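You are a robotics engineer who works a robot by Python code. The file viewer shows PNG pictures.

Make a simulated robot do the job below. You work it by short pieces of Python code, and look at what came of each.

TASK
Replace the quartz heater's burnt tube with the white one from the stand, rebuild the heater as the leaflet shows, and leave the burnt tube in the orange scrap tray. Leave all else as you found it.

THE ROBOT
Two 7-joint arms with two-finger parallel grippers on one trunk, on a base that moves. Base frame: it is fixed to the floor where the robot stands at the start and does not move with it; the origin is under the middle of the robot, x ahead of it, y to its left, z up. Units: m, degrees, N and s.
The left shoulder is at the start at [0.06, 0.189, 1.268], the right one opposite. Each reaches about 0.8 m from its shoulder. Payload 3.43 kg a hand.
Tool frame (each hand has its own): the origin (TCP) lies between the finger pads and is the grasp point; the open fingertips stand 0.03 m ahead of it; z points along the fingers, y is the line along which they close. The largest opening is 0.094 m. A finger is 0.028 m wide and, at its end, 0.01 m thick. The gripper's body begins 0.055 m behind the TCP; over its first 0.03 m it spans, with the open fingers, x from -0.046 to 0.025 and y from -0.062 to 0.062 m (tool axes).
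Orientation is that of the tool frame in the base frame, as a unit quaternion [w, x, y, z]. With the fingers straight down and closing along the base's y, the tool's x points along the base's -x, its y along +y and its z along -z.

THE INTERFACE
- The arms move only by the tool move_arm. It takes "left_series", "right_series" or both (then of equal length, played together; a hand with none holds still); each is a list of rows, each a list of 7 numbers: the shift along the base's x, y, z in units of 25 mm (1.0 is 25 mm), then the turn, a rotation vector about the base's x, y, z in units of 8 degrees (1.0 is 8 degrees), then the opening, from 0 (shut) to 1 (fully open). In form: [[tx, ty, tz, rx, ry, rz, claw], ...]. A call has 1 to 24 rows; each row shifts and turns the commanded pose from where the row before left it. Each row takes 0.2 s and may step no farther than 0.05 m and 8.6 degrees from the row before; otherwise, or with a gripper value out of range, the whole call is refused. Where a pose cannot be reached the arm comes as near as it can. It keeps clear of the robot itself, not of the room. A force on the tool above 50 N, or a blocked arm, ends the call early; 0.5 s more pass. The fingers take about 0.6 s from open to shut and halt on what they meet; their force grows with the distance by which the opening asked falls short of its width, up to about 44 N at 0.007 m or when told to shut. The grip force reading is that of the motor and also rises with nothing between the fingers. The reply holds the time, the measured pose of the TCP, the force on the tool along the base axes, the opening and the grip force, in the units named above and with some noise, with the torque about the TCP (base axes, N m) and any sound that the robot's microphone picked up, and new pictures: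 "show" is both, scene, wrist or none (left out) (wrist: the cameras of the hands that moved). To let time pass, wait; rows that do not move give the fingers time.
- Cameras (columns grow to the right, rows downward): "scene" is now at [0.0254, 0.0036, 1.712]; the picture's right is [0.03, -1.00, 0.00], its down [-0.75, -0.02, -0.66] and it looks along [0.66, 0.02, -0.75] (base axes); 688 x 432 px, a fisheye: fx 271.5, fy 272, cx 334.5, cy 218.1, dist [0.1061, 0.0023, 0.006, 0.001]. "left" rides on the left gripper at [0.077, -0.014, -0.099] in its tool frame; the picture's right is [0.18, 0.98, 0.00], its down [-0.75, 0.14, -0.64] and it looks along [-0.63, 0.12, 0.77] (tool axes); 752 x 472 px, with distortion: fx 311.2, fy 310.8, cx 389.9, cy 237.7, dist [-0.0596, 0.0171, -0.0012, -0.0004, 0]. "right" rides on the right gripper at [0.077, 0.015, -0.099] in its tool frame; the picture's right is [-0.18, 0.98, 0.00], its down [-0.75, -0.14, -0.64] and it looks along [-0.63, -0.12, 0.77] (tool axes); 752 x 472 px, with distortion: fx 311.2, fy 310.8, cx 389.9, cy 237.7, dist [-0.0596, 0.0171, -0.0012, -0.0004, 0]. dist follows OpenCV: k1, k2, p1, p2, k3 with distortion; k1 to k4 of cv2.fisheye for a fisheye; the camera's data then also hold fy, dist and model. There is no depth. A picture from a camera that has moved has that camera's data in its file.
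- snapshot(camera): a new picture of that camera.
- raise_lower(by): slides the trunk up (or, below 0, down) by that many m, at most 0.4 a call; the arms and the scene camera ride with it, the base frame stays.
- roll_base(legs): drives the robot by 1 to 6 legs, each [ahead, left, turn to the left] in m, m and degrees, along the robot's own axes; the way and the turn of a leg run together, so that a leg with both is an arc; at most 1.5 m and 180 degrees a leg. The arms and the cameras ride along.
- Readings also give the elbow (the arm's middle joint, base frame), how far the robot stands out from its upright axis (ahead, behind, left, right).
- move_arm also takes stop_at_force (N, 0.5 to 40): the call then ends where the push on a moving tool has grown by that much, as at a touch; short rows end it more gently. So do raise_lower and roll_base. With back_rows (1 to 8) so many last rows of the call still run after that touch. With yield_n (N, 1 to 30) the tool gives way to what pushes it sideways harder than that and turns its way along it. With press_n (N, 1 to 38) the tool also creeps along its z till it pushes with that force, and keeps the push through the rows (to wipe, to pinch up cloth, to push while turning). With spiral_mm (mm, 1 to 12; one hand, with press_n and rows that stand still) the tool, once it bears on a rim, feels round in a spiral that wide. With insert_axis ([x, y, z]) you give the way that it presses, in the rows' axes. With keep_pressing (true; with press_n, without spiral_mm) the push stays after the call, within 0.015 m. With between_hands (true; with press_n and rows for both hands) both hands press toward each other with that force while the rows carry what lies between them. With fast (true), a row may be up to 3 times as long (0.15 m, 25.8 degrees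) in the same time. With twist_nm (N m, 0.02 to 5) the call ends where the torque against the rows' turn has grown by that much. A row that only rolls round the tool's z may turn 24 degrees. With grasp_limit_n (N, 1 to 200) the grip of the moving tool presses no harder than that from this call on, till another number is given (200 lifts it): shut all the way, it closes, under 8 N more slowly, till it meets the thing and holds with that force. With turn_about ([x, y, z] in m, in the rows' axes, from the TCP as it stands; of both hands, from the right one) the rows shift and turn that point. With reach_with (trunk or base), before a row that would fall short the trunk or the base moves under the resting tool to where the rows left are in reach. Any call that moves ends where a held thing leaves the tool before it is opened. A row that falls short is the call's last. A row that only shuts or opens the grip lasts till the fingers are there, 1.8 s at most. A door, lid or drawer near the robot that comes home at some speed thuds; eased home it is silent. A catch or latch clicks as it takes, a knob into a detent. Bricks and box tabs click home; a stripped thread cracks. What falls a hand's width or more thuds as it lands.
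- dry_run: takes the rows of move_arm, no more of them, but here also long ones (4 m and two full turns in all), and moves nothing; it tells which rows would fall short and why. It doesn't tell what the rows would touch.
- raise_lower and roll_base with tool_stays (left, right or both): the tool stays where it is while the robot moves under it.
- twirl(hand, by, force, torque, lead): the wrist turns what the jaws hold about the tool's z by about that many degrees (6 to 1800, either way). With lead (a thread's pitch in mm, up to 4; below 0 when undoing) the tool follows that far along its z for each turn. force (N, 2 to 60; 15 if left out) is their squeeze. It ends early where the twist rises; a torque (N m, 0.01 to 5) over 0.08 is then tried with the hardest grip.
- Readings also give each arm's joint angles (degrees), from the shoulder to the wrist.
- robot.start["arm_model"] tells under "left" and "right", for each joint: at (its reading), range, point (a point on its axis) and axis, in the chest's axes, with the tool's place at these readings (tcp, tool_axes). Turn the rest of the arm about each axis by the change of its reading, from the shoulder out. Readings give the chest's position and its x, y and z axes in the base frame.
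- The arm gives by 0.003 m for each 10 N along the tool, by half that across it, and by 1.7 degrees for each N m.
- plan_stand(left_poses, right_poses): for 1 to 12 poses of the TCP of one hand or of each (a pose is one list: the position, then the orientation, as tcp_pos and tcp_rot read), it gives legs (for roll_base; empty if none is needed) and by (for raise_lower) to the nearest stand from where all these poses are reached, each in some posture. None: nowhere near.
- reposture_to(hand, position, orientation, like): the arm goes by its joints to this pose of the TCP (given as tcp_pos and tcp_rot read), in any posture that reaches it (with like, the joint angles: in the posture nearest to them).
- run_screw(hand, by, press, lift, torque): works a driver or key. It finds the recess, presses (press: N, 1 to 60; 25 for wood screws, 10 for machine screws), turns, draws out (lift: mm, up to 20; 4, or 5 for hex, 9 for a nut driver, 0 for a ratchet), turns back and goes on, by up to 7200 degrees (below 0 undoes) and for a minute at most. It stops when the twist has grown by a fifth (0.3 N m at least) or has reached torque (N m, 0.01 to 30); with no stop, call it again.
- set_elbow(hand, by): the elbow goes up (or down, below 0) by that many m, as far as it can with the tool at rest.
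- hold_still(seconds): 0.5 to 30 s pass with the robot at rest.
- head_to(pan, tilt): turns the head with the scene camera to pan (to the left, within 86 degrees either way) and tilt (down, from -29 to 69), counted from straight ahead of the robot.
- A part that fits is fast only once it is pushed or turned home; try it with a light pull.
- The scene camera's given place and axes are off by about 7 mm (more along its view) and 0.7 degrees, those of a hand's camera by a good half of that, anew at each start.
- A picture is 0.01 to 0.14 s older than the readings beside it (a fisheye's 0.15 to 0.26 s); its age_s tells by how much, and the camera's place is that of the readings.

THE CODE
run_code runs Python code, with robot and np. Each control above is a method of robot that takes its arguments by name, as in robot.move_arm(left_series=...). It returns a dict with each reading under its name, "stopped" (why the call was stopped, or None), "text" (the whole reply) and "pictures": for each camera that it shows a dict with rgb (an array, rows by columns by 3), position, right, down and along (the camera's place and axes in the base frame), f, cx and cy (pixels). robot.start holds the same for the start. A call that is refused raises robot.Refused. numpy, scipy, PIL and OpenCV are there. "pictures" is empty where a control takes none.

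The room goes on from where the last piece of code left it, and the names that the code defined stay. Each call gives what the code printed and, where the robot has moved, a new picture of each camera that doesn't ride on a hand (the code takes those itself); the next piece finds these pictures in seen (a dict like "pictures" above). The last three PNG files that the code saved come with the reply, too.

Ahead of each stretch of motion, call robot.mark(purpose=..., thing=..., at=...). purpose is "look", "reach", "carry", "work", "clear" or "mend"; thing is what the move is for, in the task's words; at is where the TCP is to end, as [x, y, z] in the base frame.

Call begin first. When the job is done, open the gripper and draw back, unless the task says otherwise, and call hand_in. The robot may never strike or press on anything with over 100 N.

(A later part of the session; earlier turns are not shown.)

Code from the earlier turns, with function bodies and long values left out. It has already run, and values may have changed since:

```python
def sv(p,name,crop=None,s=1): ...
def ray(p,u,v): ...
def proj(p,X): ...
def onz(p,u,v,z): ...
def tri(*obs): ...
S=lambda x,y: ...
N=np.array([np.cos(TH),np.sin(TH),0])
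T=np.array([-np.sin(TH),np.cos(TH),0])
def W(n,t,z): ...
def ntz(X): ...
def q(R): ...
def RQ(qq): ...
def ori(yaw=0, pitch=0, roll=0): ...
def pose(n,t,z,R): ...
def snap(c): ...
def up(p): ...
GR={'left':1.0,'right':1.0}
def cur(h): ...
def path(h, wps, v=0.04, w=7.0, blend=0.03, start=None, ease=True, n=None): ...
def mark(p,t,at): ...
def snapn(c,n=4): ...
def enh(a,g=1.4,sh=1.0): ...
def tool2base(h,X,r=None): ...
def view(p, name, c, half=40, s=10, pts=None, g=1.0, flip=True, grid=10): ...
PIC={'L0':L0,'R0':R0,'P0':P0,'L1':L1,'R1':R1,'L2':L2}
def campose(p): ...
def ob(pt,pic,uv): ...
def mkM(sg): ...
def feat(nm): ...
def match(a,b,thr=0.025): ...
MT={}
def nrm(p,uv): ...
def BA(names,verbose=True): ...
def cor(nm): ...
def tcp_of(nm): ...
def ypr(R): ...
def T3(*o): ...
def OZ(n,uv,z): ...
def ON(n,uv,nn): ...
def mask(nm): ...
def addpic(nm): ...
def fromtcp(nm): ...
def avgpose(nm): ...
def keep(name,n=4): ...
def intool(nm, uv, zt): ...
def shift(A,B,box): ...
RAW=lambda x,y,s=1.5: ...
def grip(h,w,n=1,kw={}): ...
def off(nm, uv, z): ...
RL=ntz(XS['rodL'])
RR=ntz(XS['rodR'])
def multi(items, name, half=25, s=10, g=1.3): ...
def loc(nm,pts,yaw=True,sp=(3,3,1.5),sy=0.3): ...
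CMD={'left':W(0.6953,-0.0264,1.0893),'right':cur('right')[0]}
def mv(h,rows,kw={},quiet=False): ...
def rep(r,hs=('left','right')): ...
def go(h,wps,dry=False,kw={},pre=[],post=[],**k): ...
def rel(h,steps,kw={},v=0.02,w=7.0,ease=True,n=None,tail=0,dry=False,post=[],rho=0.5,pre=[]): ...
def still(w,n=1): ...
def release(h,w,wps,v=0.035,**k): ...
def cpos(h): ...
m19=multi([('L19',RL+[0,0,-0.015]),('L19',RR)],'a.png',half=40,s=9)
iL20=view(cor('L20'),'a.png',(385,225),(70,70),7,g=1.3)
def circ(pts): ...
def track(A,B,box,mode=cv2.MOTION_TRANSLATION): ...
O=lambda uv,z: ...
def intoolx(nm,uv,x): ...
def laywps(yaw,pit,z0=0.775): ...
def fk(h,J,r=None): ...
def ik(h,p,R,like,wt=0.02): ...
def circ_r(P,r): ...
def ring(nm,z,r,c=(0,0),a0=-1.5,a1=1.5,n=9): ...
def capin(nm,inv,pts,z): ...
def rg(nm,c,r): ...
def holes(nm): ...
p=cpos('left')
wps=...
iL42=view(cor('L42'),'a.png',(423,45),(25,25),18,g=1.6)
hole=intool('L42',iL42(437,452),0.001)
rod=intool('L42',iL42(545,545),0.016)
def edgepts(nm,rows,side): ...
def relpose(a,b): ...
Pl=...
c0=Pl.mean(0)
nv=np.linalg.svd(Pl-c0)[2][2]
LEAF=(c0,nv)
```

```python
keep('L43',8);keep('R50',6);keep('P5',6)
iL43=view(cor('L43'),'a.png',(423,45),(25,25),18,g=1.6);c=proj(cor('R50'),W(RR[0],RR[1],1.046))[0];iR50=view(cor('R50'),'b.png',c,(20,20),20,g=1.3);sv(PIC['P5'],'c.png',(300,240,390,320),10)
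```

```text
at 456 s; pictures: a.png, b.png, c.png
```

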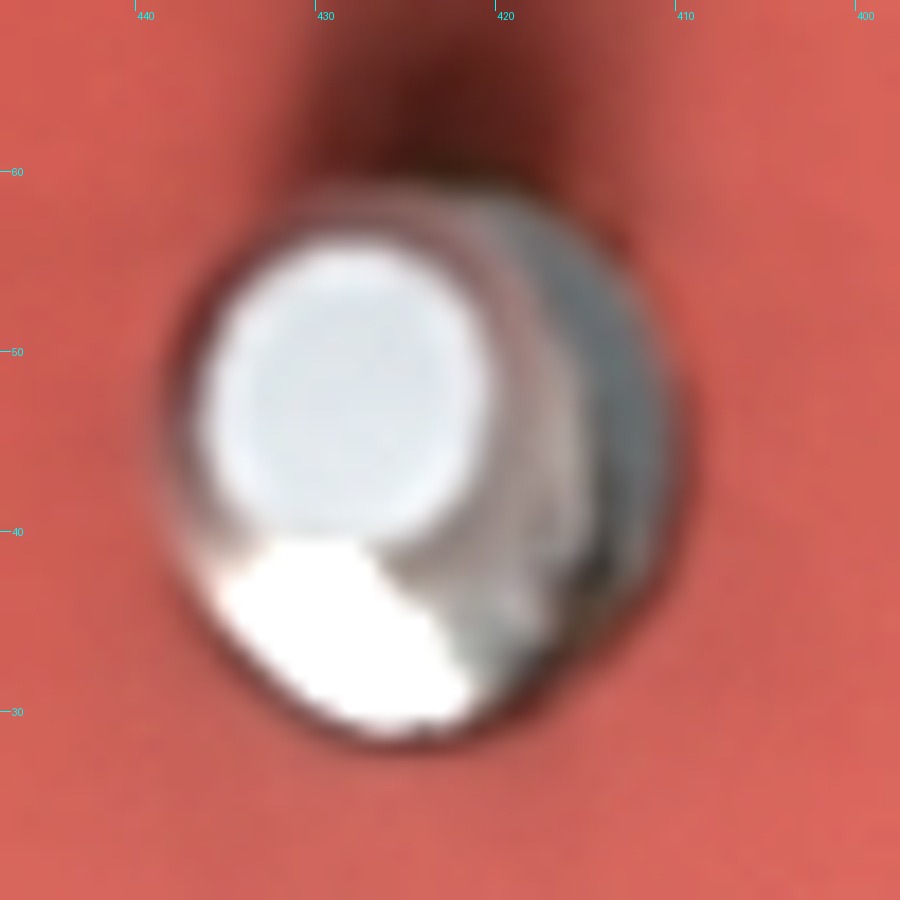

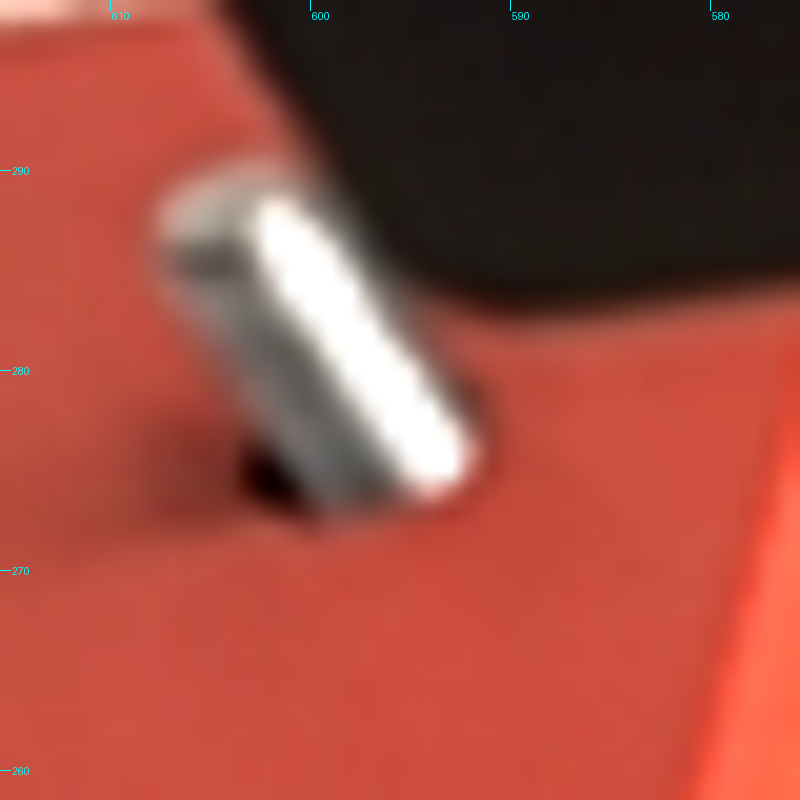

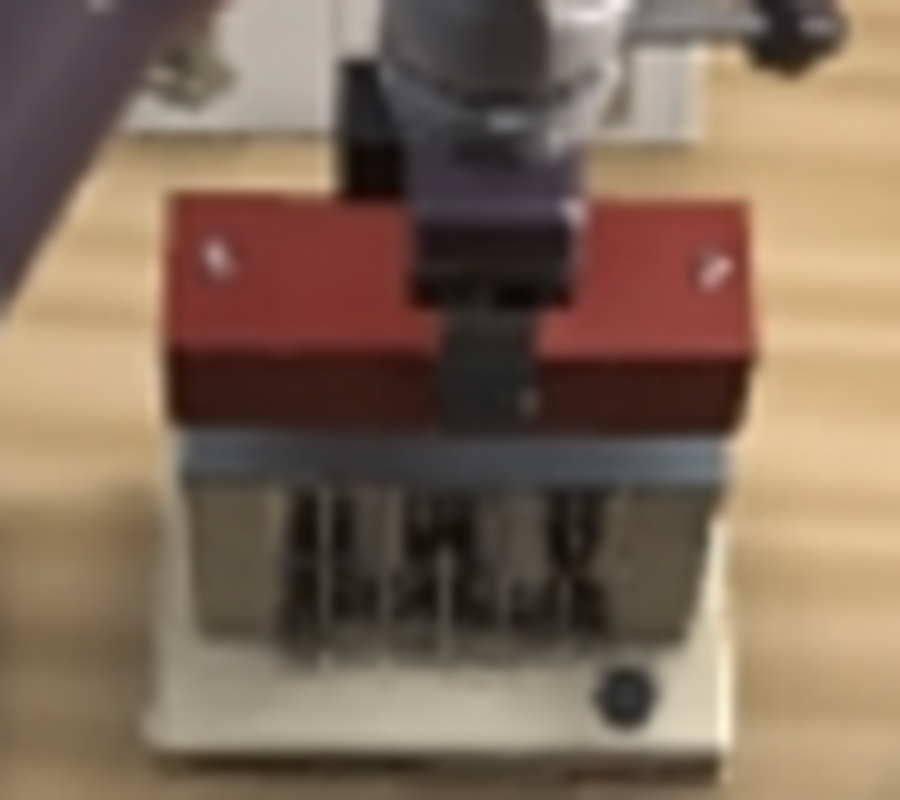

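```python
rod=intool('L43',iL43(342,397),-0.0095);e=rod-hole;print(rod,e)
d=ntz(cur('left')[1].apply([e[0],e[1],0]));print(d)
d=d*0.8
r=rel('left',[((d[0],d[1],0.0003),None,None,0.001),((d[0],d[1],-0.008),None,None,0.003),((d[0],d[1],-0.042),None,None,0.006)],kw=dict(stop_at_force=6),ease=False,rho=1)
keep('L44',4);keep('R51',3);sv(up(PIC['L44']),'b.png',s=1.5);sv(up(PIC['R51']),'c.png',(0,120,330,430),3)
```

```text
[ 0.0699 -0.0002 -0.0095] [ 0.0007  0.0002 -0.0105]
[-0.0002 -0.0008  0.    ]
left ntz [ 0.6924 -0.0341  1.0114] ypr [90.5 -0.5 -0.1] F [ 1.2  1.2 -0.7] Tq [-0.06  0.03  0.03] w 0.0621 g 26.8 J [-27.9, 65.4, 1.9, 84.5, 0.8, 27.8, 117.9]
t 459.1 stopped stopped in row 10 (left hand): the force on the tool changed by as much as was asked; the commanded pose now lies on the row's line, as far along as the tool got chest z 1.3444 []
   track err mm [0. 0. 0.]
at 459 s; pictures: scene, b.png, c.png
```

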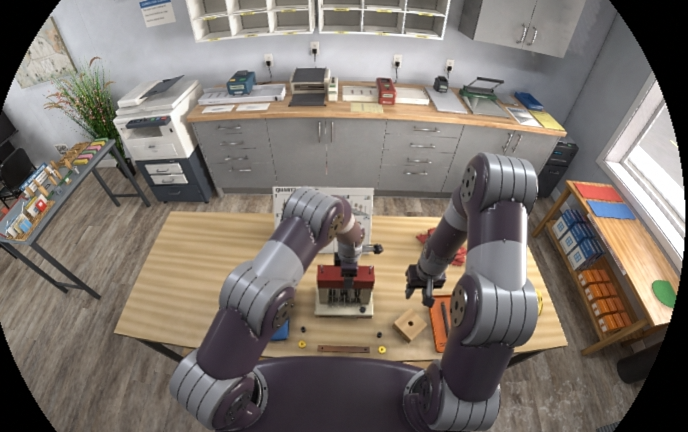

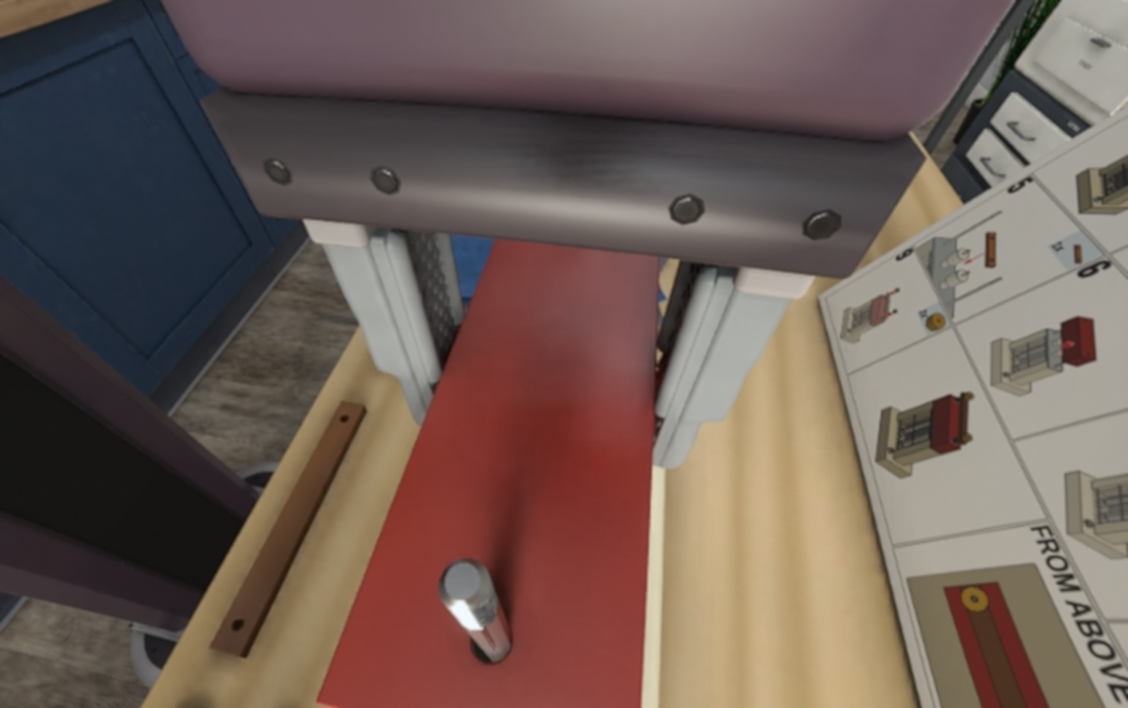

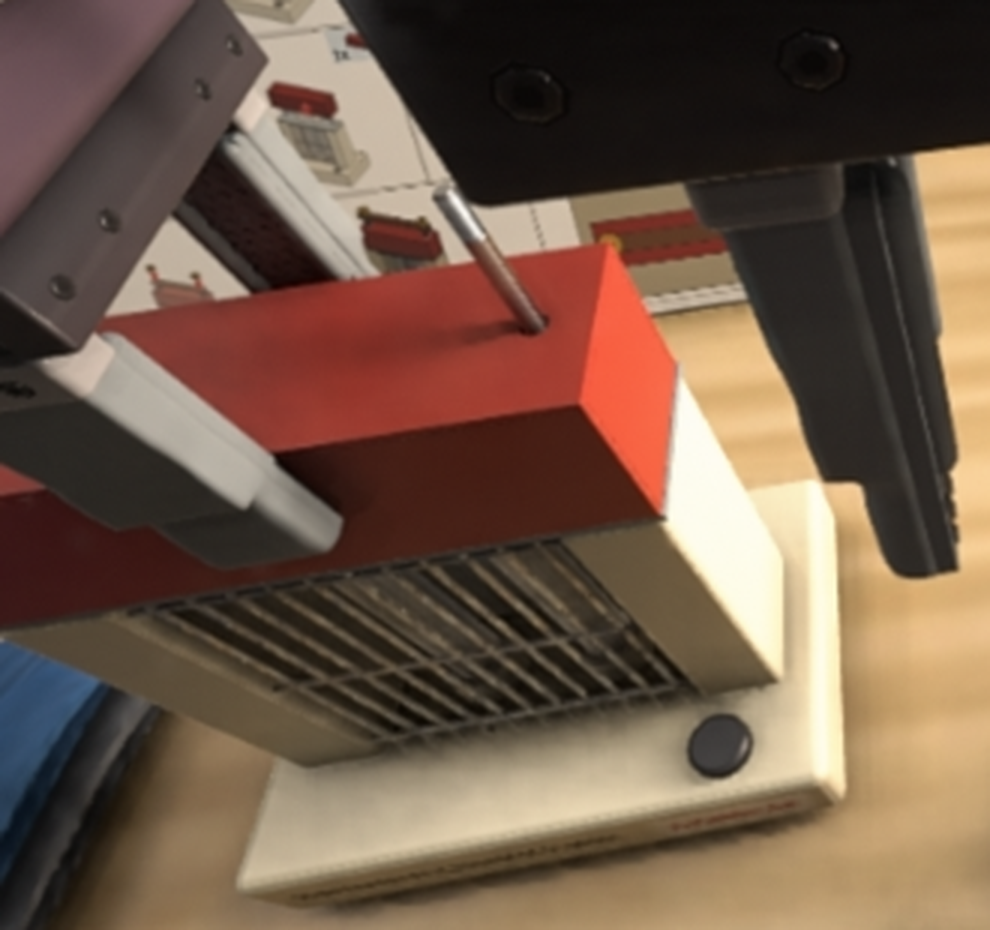

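```python
mark('reach','left spacer',(0.5718,0.1263,0.803))
p=cpos('left')
wps=[(p+[0,0,0.05],None,None,0.018),((0.665,-0.02,1.105),None,0.065),((0.60,0.04,1.09),None,0.05),((0.572,0.115,1.0),ori(90),0.04),((0.572,0.1263,0.92),),((0.572,0.1263,0.845),ori(90),0.036,0.028)]
GR['left']=0.078/0.094;go('left',wps,dry=True)
release('left',0.078,wps)
keep('L45',4);keep('R52',4);iL45=view(cor('L45'),'a.png',(386,170),(45,45),11,g=1.6);sv(up(PIC['R52']),'c.png',(0,120,330,430),3)
```

```text
16 every row is in reach
left ntz [0.5709 0.1274 0.8445] ypr [90.4  0.5 -0.3] F [ 0.1  0.4 -0.6] Tq [0.01 0.01 0.01] w 0.0358 g 0.0 J [-11.7, 55.4, 64.9, 57.6, -21.2, 1.9, 123.3]
t 463.7 stopped None chest z 1.3396 []
   track err mm [-1.1  1.1 -0.5]
at 464 s; pictures: scene, a.png, c.png
```

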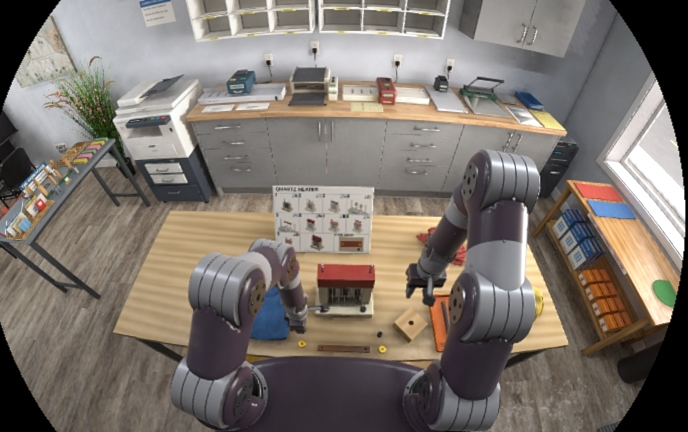

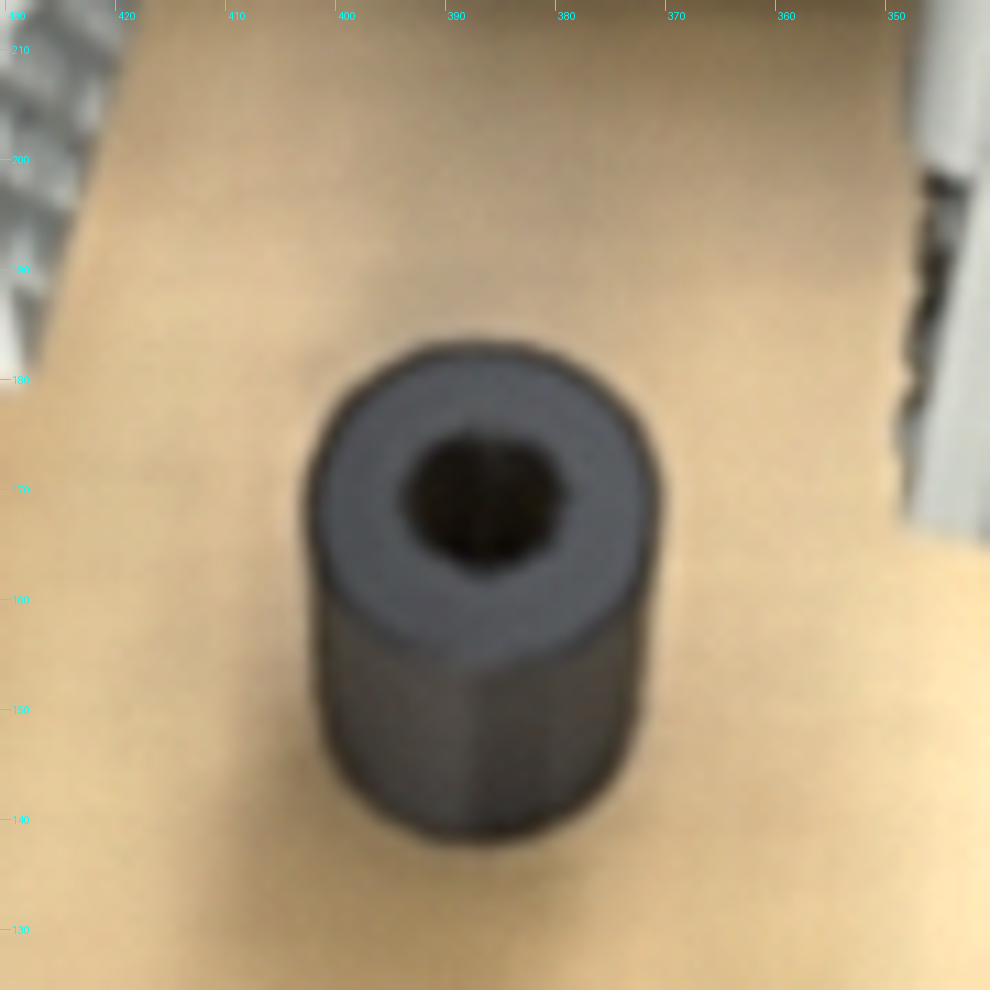

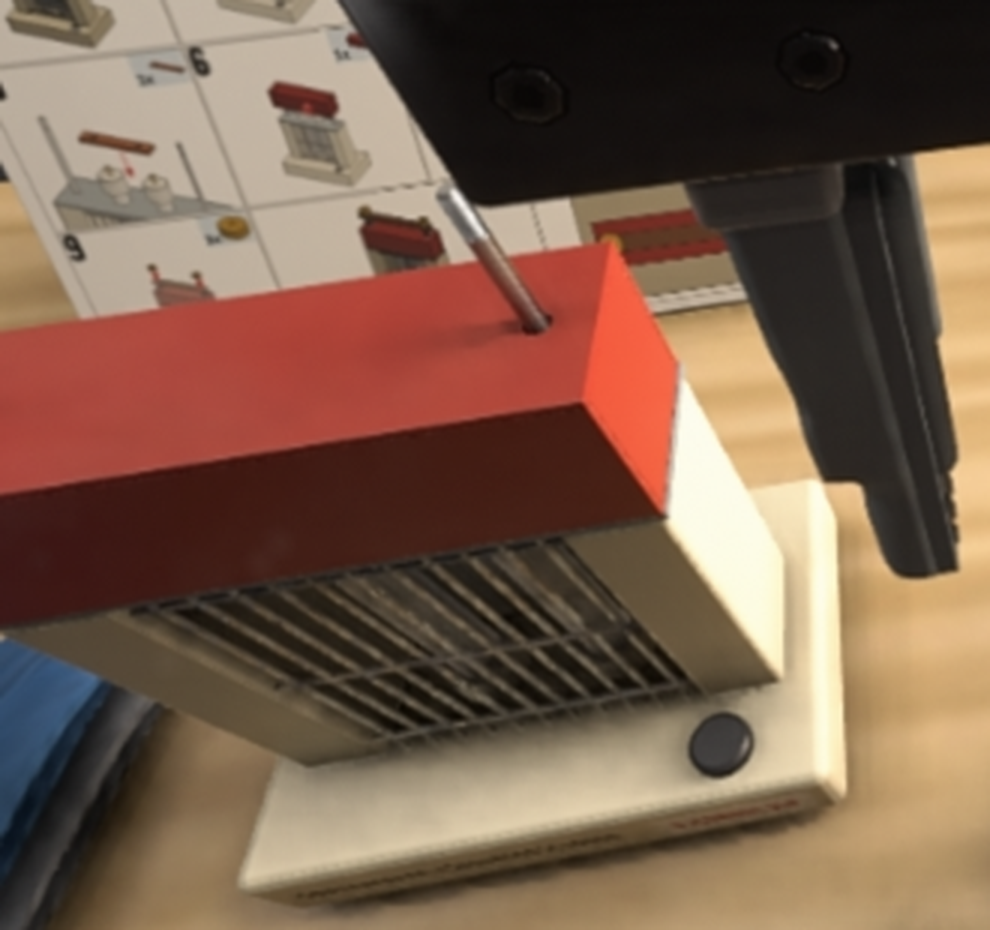

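```python
d=off('L45',iL45(484,498),0.7912);print(d,off('L45',iL45(303,500),0.7912),off('L45',iL45(665,495),0.7912))
dR=ori(90)*cur('left')[1].inv()
r=rel('left',[((d[0],d[1],-0.018),dR,0.033),((d[0],d[1],d[2]+0.012),dR,0.028)],v=0.012,post=still(0,3),kw=dict(grasp_limit_n=15))
assert 0.015<r['left_gripper_width']<0.02
keep('L46',3)
mark('carry','left spacer',(RL[0],RL[1],1.043))
p=cpos('left')
wps=[(p+[0,0,0.03],None,None,0.02),((0.572,0.125,0.95),),((0.595,0.11,1.07),),((0.665,0.065,1.125),),((0.692,0.0535,1.118),None,None,0.02),((0.692,0.0535,1.10),ori(90),None,0.012)]
go('left',wps,dry=True);go('left',wps)
keep('L47',8);iL47=view(cor('L47'),'a.png',(386,185),(60,60),8,g=1.5)
```

```text
[-0.0003 -0.0017 -0.0537] [-0.009  -0.0035 -0.0537] [ 0.0084  0.0001 -0.0537]
left ntz [0.5711 0.1257 0.8029] ypr [89.9  0.2  0.3] F [0.1 0.5 1.3] Tq [ 0.02 -0.01  0.01] w 0.0172 g 12.2 J [-11.6, 70.9, 54.0, 55.0, -19.4, 0.4, 120.9]
t 466.7 stopped None chest z 1.3463 []
   track err mm [-0.   0.5 -0.2]
15 every row is in reach
left ntz [0.6911 0.0532 1.1001] ypr [89.8 -0.1  0.1] F [ 0.3 -0.5  0.1] Tq [0.01 0.02 0.04] w 0.0172 g 11.6 J [-17.7, 51.6, -0.9, 100.6, 0.0, 28.6, 107.6]
t 470.4 stopped None chest z 1.3536 []
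   track err mm [-0.9 -0.3  0.1]
at 470 s; pictures: scene, a.png
```

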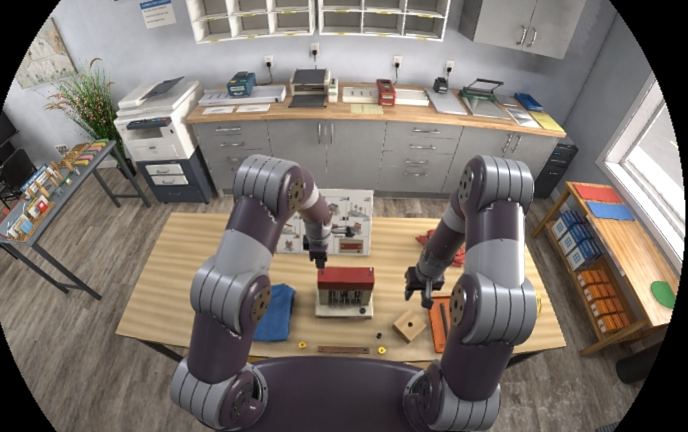

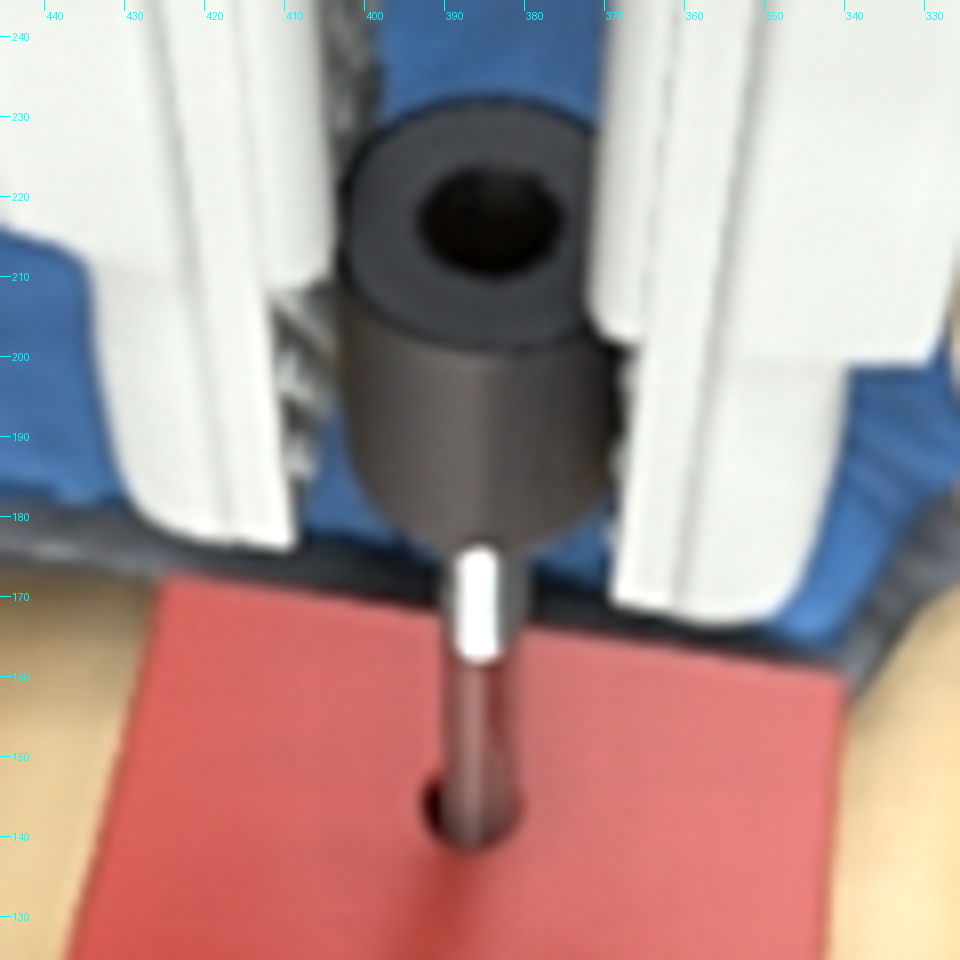

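```python
t19,_=loc('L19',[(RL,m19(332,187)),(RL*[1,1,0]+[0,0,1.0313],m19(328,384))],sp=(3,3,1))
zb=t19[2]-intoolx('L19',m19(327,358),0.003-(RL[1]-t19[1]))[2];print('thread end z',zb)
tz=ntz(tcp_of('L47')[0])[2]
rod=intool('L47',iL47(483,661),tz-zb)-[0.003,-0.0005,0];sp=intool('L47',iL47(490,219),0.0117);print('rod',rod,'base',intool('L47',iL47(473,806),tz-1.0085),'spacer',sp,'ref L20',intool('L20',iL20(494,537),0.0117))
e=rod-sp;d=ntz(cur('left')[1].apply([e[0],e[1],0]));print(d)
r=rel('left',[((d[0],d[1],-0.005),None,None,0.003),((d[0],d[1],-0.018),None,None,0.003),((d[0],d[1],-0.062),None,None,0.006)],kw=dict(stop_at_force=4),ease=False,rho=0.8)
keep('L48',5);iL48=view(cor('L48'),'a.png',(386,215),(60,60),8,g=1.5)
```

```text
loc L19 corr mm/deg [ 2.   -1.89 -0.44 -0.  ] res px [ 0.  -0.3 -0.   0.3] tcp [0.6944 0.051  1.0947] ypr [89.7999 -0.07   -0.12  ]
thread end z 1.0404361344855502
rod [0.0002 0.0001 0.0601] base [0.0004 0.0006 0.0921] spacer [0.0005 0.0001 0.0117] ref L20 [0.0001 0.     0.0117]
[-0.      0.0003 -0.    ]
left ntz [0.6918 0.0538 1.0435] ypr [89.8 -0.1  0.1] F [-0.1 -0.3 -0.3] Tq [ 0.01 -0.01  0.  ] w 0.0172 g 12.4 J [-17.7, 58.8, 1.7, 96.4, 0.0, 23.0, 107.6]
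t 474.1 stopped stopped in row 14 (left hand): the force on the tool changed by as much as was asked; the commanded pose now lies on the row's line, as far along as the tool got chest z 1.3535 []
   track err mm [0. 0. 0.]
at 474 s; pictures: scene, a.png
```

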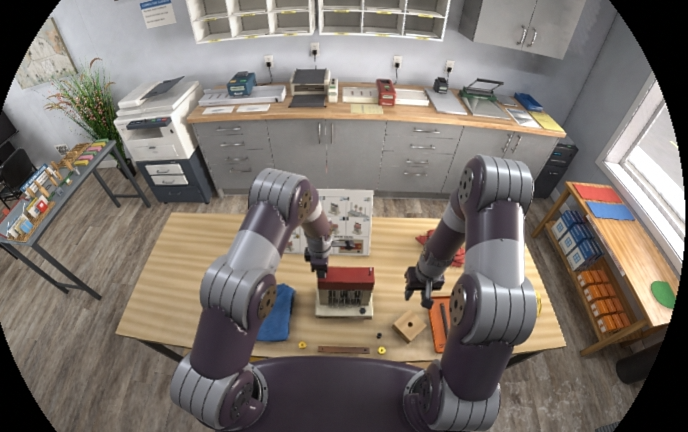

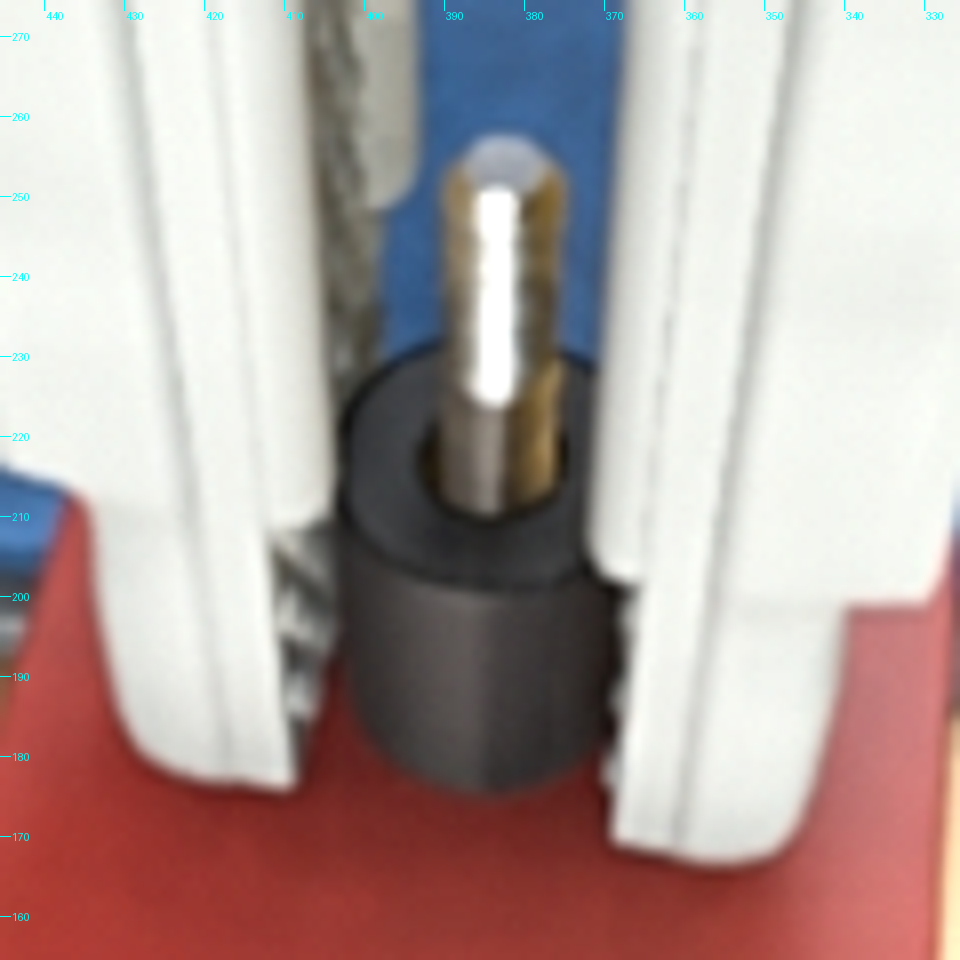

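```python
mark('clear','left spacer',(0.56,0.12,1.03))
p=cpos('left')
release('left',0.033,[(p+[0,0,0.055],None,None,0.018),((0.64,0.085,1.105),),((0.56,0.12,1.03),)])
CMD['right']=cur('right')[0]
mark('reach','right spacer',(0.561,-0.1595,0.803))
wps=[((0.565,-0.175,1.02),ori(0)),((0.561,-0.1595,0.93),),((0.561,-0.1595,0.845),ori(0),0.036,0.028)]
go('right',wps+[((0.561,-0.1595,0.803),),((0.561,-0.16,0.95),),((0.59,-0.15,1.07),),((0.695,-0.104,1.12),)],dry=True)
go('right',wps)
keep('R53',4);iR53=view(cor('R53'),'a.png',(392,168),(45,45),11,g=1.6)
```

```text
left ntz [0.5608 0.1204 1.0309] ypr [89.8 -0.1 -0.2] F [1.  0.1 0.3] Tq [0.04 0.08 0.  ] w 0.033 g 0.0 J [-13.1, 33.8, 34.2, 111.7, 1.5, -0.1, 101.5]
t 477.1 stopped None chest z 1.3479 []
   track err mm [0.8 0.4 0.9]
21 every row is in reach
right ntz [ 0.5616 -0.1575  0.8466] ypr [ 0.1 -0.2 -0.2] F [ 0.   0.8 -0.4] Tq [0.05 0.04 0.04] w 0.0366 g 0.2 J [-7.1, 54.2, 56.4, 72.8, 1.3, -3.3, 5.5]
t 480.4 stopped None chest z 1.3189 []
   track err mm [0.6 2.  1.6]
at 480 s; pictures: scene, a.png
```

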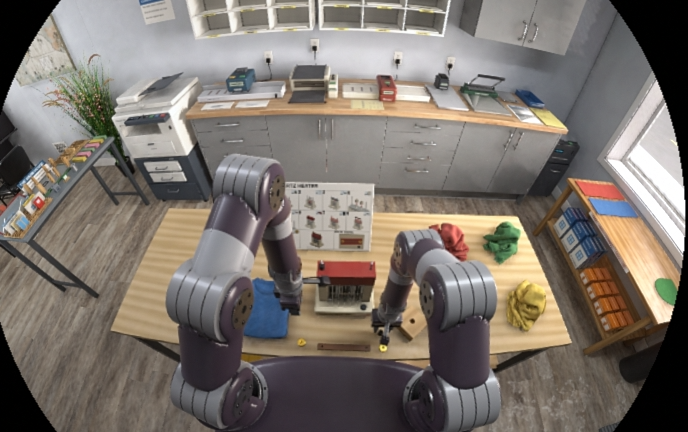

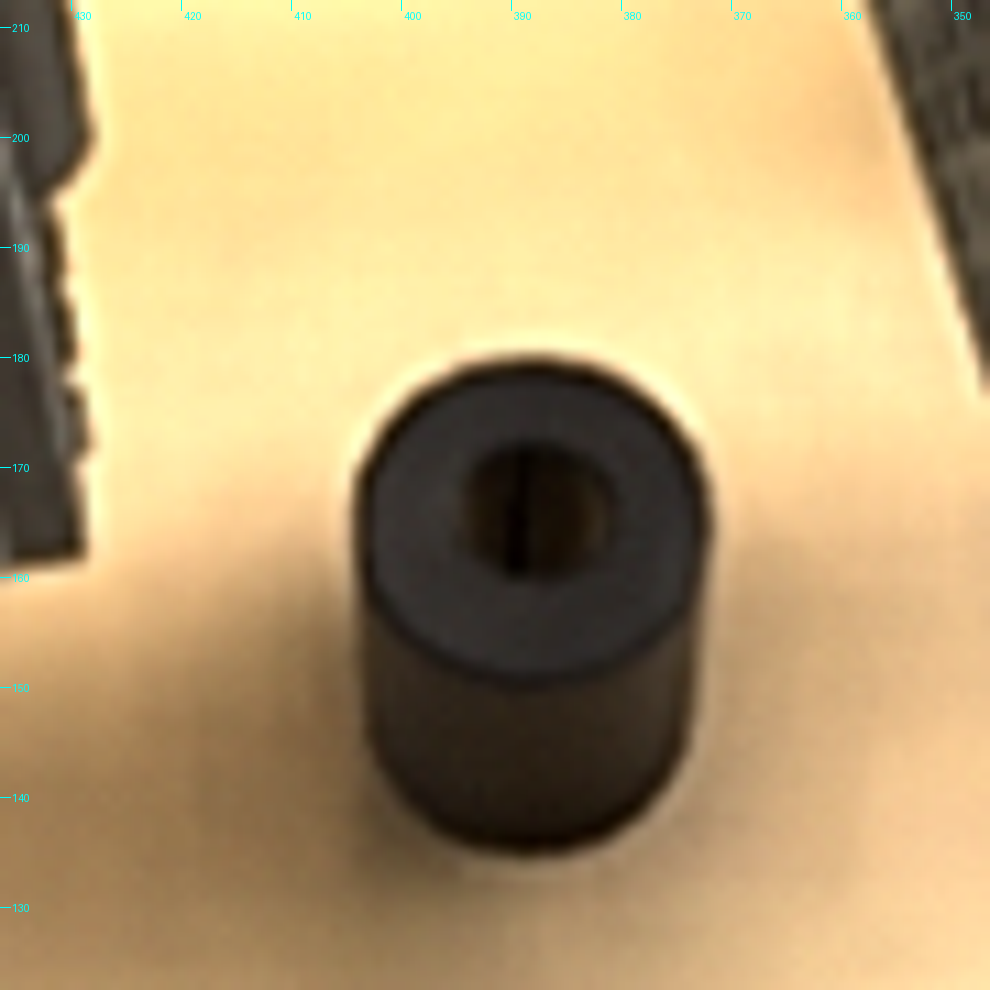

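```python
d=off('R53',iR53(535,513),0.7912);print(d)
r=rel('right',[((d[0],d[1],-0.018),None,0.033),((d[0],d[1],d[2]+0.012),None,0.028)],v=0.012,post=still(0,3),kw=dict(grasp_limit_n=15))
assert 0.015<r['right_gripper_width']<0.02
keep('R54',3)
mark('carry','right spacer',(RR[0],RR[1],1.043))
p=cpos('right')
wps=[(p+[0,0,0.03],None,None,0.02),((0.561,-0.16,0.95),),((0.59,-0.15,1.07),),((0.665,-0.115,1.125),),((0.695,-0.1038,1.118),None,None,0.02),((0.695,-0.1038,1.10),ori(0),None,0.012)]
go('right',wps,dry=True);go('right',wps)
keep('R55',8);iR55=view(cor('R55'),'a.png',(392,185),(60,60),8,g=1.4)
```

```text
[-0.0018 -0.0019 -0.0554]
right ntz [ 0.5589 -0.1575  0.8035] ypr [ 0.1 -0.3 -0.2] F [-0.3  0.3 -0.5] Tq [ 0.03 -0.02  0.01] w 0.0175 g 11.9 J [-7.1, 64.2, 54.6, 65.1, 0.6, -3.7, 6.3]
t 483.3 stopped None chest z 1.3189 []
   track err mm [-0.7  2.9  1.1]
15 every row is in reach
right ntz [ 0.695  -0.1025  1.1009] ypr [ 0.1 -0.2  0.4] F [ 0.   0.1 -0.5] Tq [0.04 0.02 0.  ] w 0.0175 g 12.1 J [-12.2, 31.4, 30.7, 82.8, 0.7, 35.2, 11.5]
t 486.6 stopped None chest z 1.3291 []
   track err mm [0.  1.3 0.9]
at 487 s; pictures: scene, a.png
```

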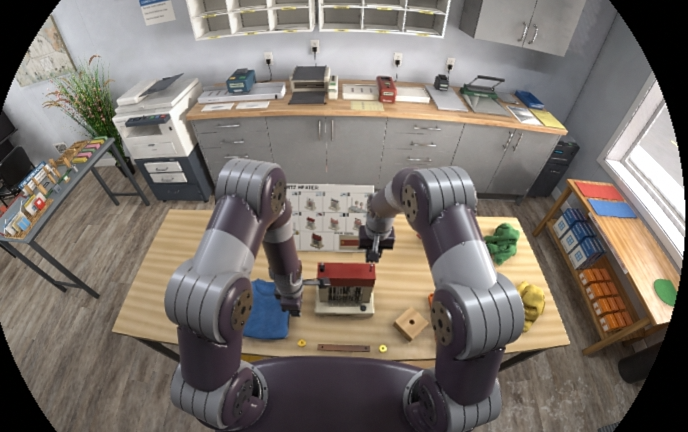

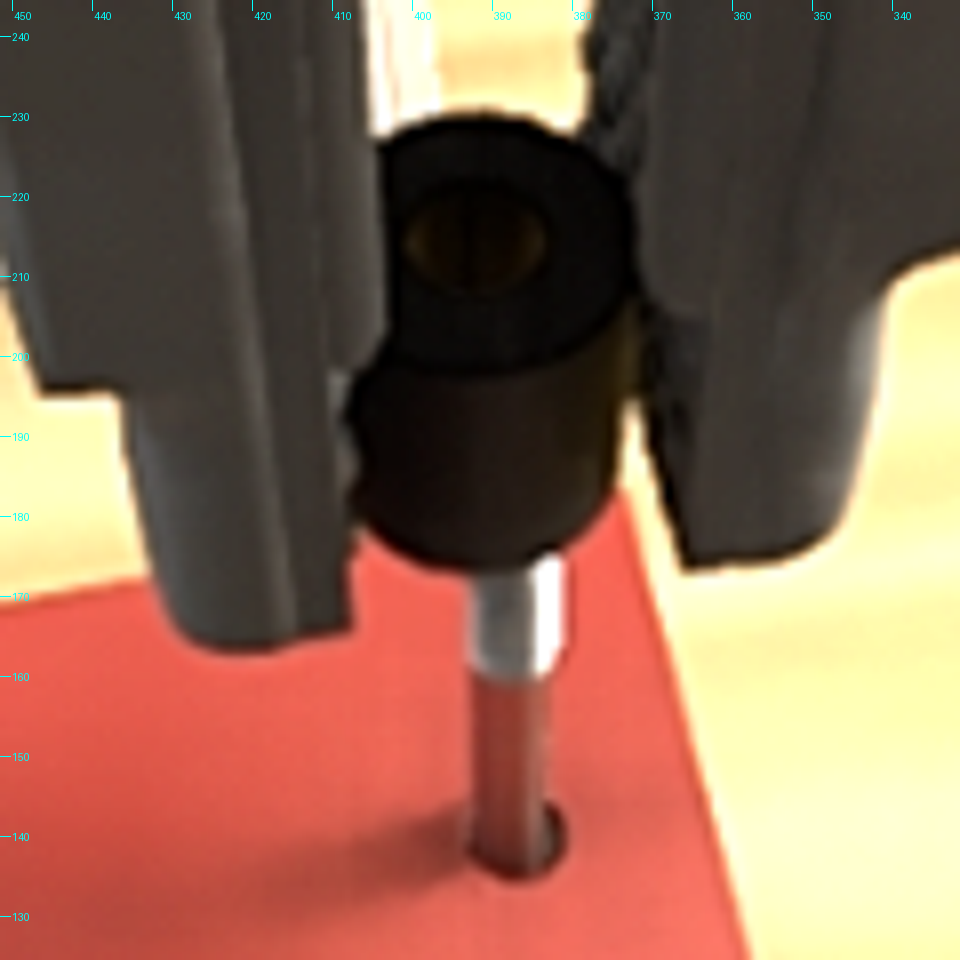

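```python
t55,R55_=tcp_of('R55');tz=ntz(t55)[2]
rod=intool('R55',iR55(512,682),tz-zb)-[0.003,0.0005,0];sp=intool('R55',iR55(478,240),0.0122);print('rod',rod,'base',intool('R55',iR55(516,838),tz-1.0085),'spacer',sp)
e=R55_.apply(rod-sp-[0,0,0]);e=ntz(R55_.apply(rod)-R55_.apply([sp[0],sp[1],0.034]));print(e)
dR=ori(0)*R55_.inv()
# after levelling, the spacer's axis lies under the TCP
d=ntz(R55_.apply(rod))-ntz(ori(0).apply([sp[0],sp[1],0]));print(d)
r=rel('right',[((d[0],d[1],-0.008),dR)],n=3,rho=0.8)
keep('R56',8);iR56=view(cor('R56'),'a.png',(392,185),(60,60),8,g=1.4)
```

```text
rod [-0.0002 -0.0023  0.0609] base [ 0.0009 -0.0027  0.0929] spacer [ 0.0001 -0.0001  0.0122]
[ 0.0002 -0.002  -0.0269]
[ 0.0001 -0.0018 -0.0609]
right ntz [ 0.6961 -0.1029  1.0911] ypr [ 0.1  0.3 -0.2] F [-0.7 -0.4  0.3] Tq [-0.01  0.01 -0.01] w 0.0175 g 12.0 J [-12.3, 32.2, 31.2, 82.6, -0.4, 33.6, 12.4]
t 487.5 stopped None chest z 1.3291 []
   track err mm [ 1.1  2.4 -1.1]
at 488 s; pictures: scene, a.png
```

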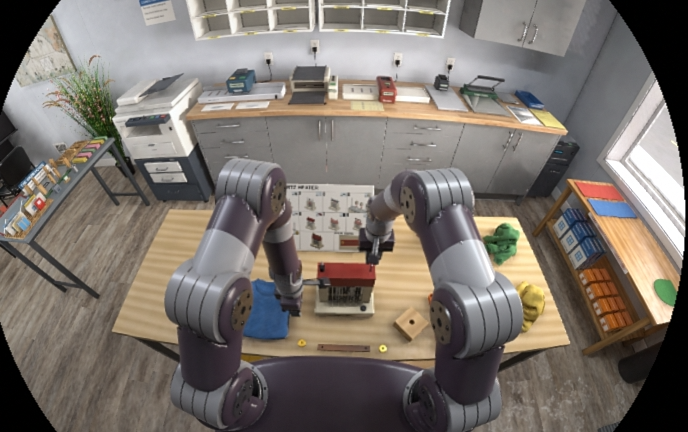

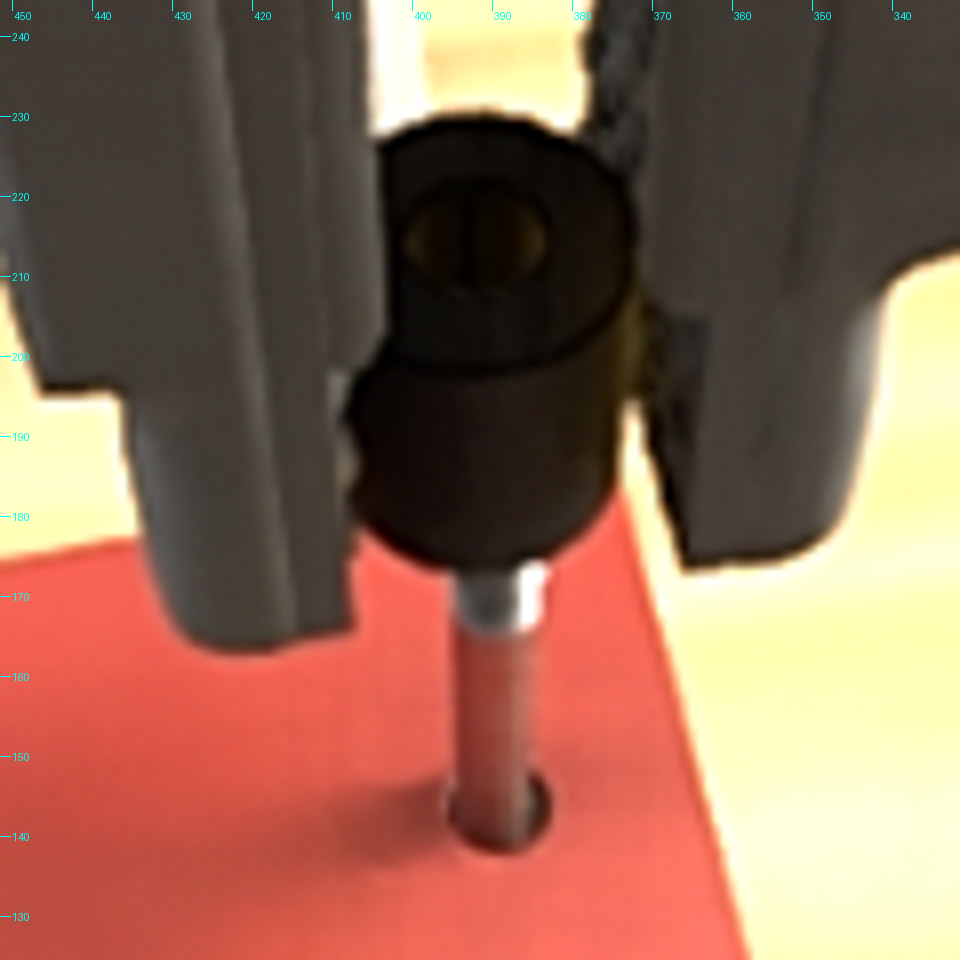

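```python
t56,R56_=tcp_of('R56');tz=ntz(t56)[2]
rod=intool('R56',iR56(495,634),tz-zb)-[0.003,0.0005,0];print('rod',rod,'base',intool('R56',iR56(499,812),tz-1.0085))
d=ntz(R56_.apply(rod)-R56_.apply([sp[0],sp[1],0.034]));print(d);d=d*0.8
r=rel('right',[((d[0],d[1],0),None,None,0.0012),((d[0],d[1],-0.012),None,None,0.003),((d[0],d[1],-0.054),None,None,0.006)],kw=dict(stop_at_force=4),ease=False,rho=1)
keep('R57',5);iR57=view(cor('R57'),'a.png',(392,215),(60,60),8,g=1.4)
```

```text
rod [ 0.0008 -0.0009  0.0513] base [ 0.0026 -0.001   0.0832]
[-0.0006 -0.0008 -0.0173]
right ntz [ 0.6961 -0.1032  1.0742] ypr [ 0.1  0.3 -0.2] F [ 0.1 -0.2 -0.3] Tq [-0.02  0.01 -0.02] w 0.0175 g 11.9 J [-12.3, 34.3, 32.0, 81.6, -0.4, 31.7, 12.4]
t 489.6 stopped stopped in row 8 (right hand): the force on the tool changed by as much as was asked; the commanded pose now lies on the row's line, as far along as the tool got chest z 1.3291 []
   track err mm [0. 0. 0.]
at 490 s; pictures: scene, a.png
```

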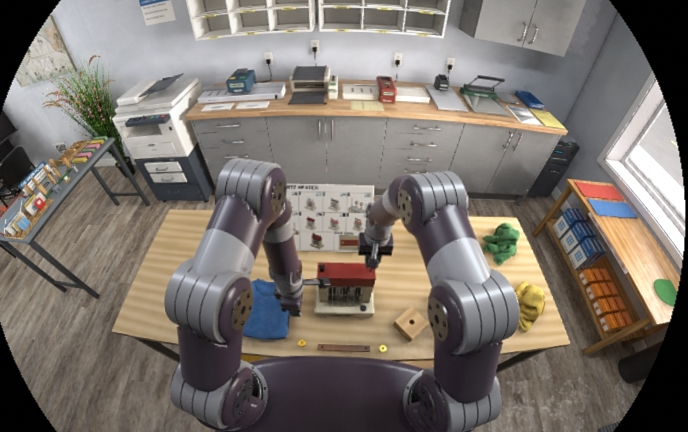

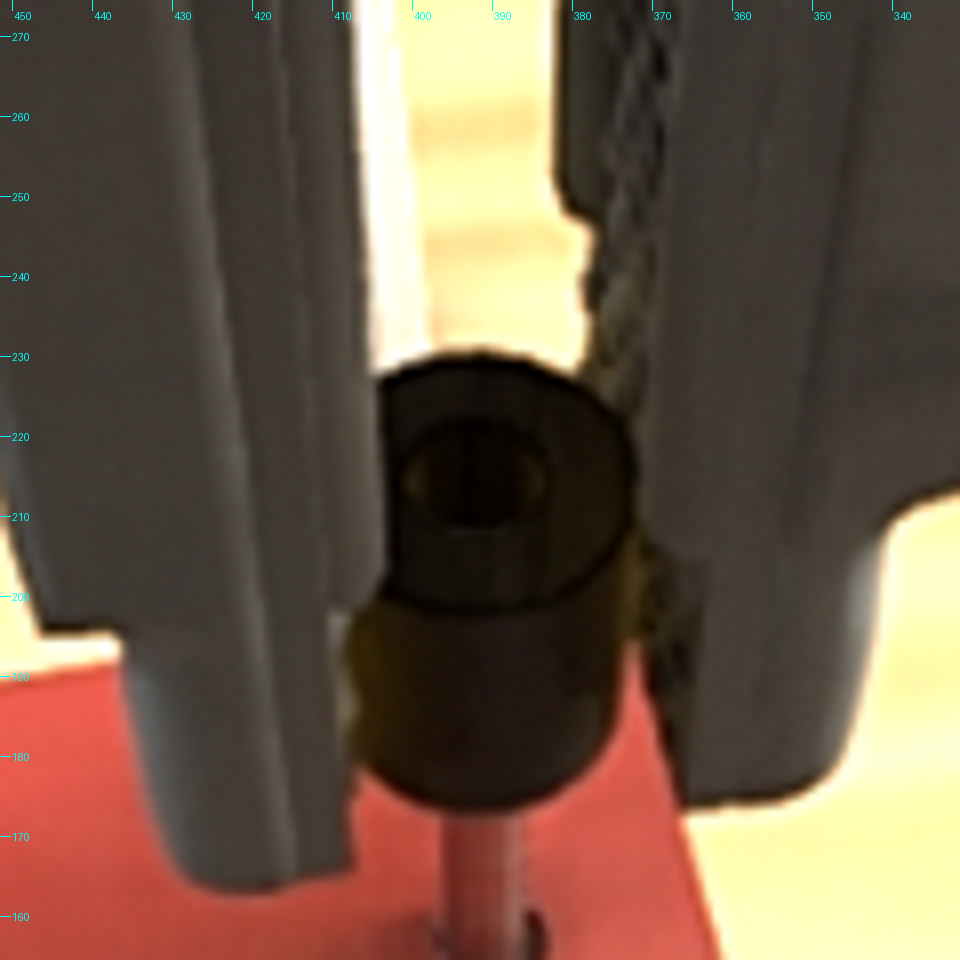

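```python
i=view(cor('R57'),'a.png',(392,165),(30,25),14,g=1.2)
tz=ntz(tcp_of('R57')[0])[2];print(intool('R57',iR57(484,830),0.042),intool('R57',iR57(490,940),tz-1.0085))
r=rel('right',[((-0.001,-0.0001,0.0003),None,None,0.001),((-0.001,-0.0001,-0.008),None,None,0.003),((-0.001,-0.0001,-0.037),None,None,0.006)],kw=dict(stop_at_force=4),ease=False,rho=1)
keep('R58',5);iR58=view(cor('R58'),'b.png',(392,215),(60,60),8,g=1.4)
```

```text
[0.0054 0.0007 0.042 ] [ 0.0012 -0.0005  0.0666]
right ntz [ 0.6939 -0.1041  1.0426] ypr [ 0.1  0.3 -0.2] F [ 0.3  1.1 -0.2] Tq [ 0.03 -0.03 -0.06] w 0.0175 g 12.0 J [-12.3, 38.5, 33.2, 79.5, -0.4, 28.3, 12.5]
t 492.2 stopped stopped in row 9 (right hand): the force on the tool changed by as much as was asked; the commanded pose now lies on the row's line, as far along as the tool got chest z 1.329 []
   track err mm [0. 0. 0.]
at 492 s; pictures: scene, a.png, b.png
```

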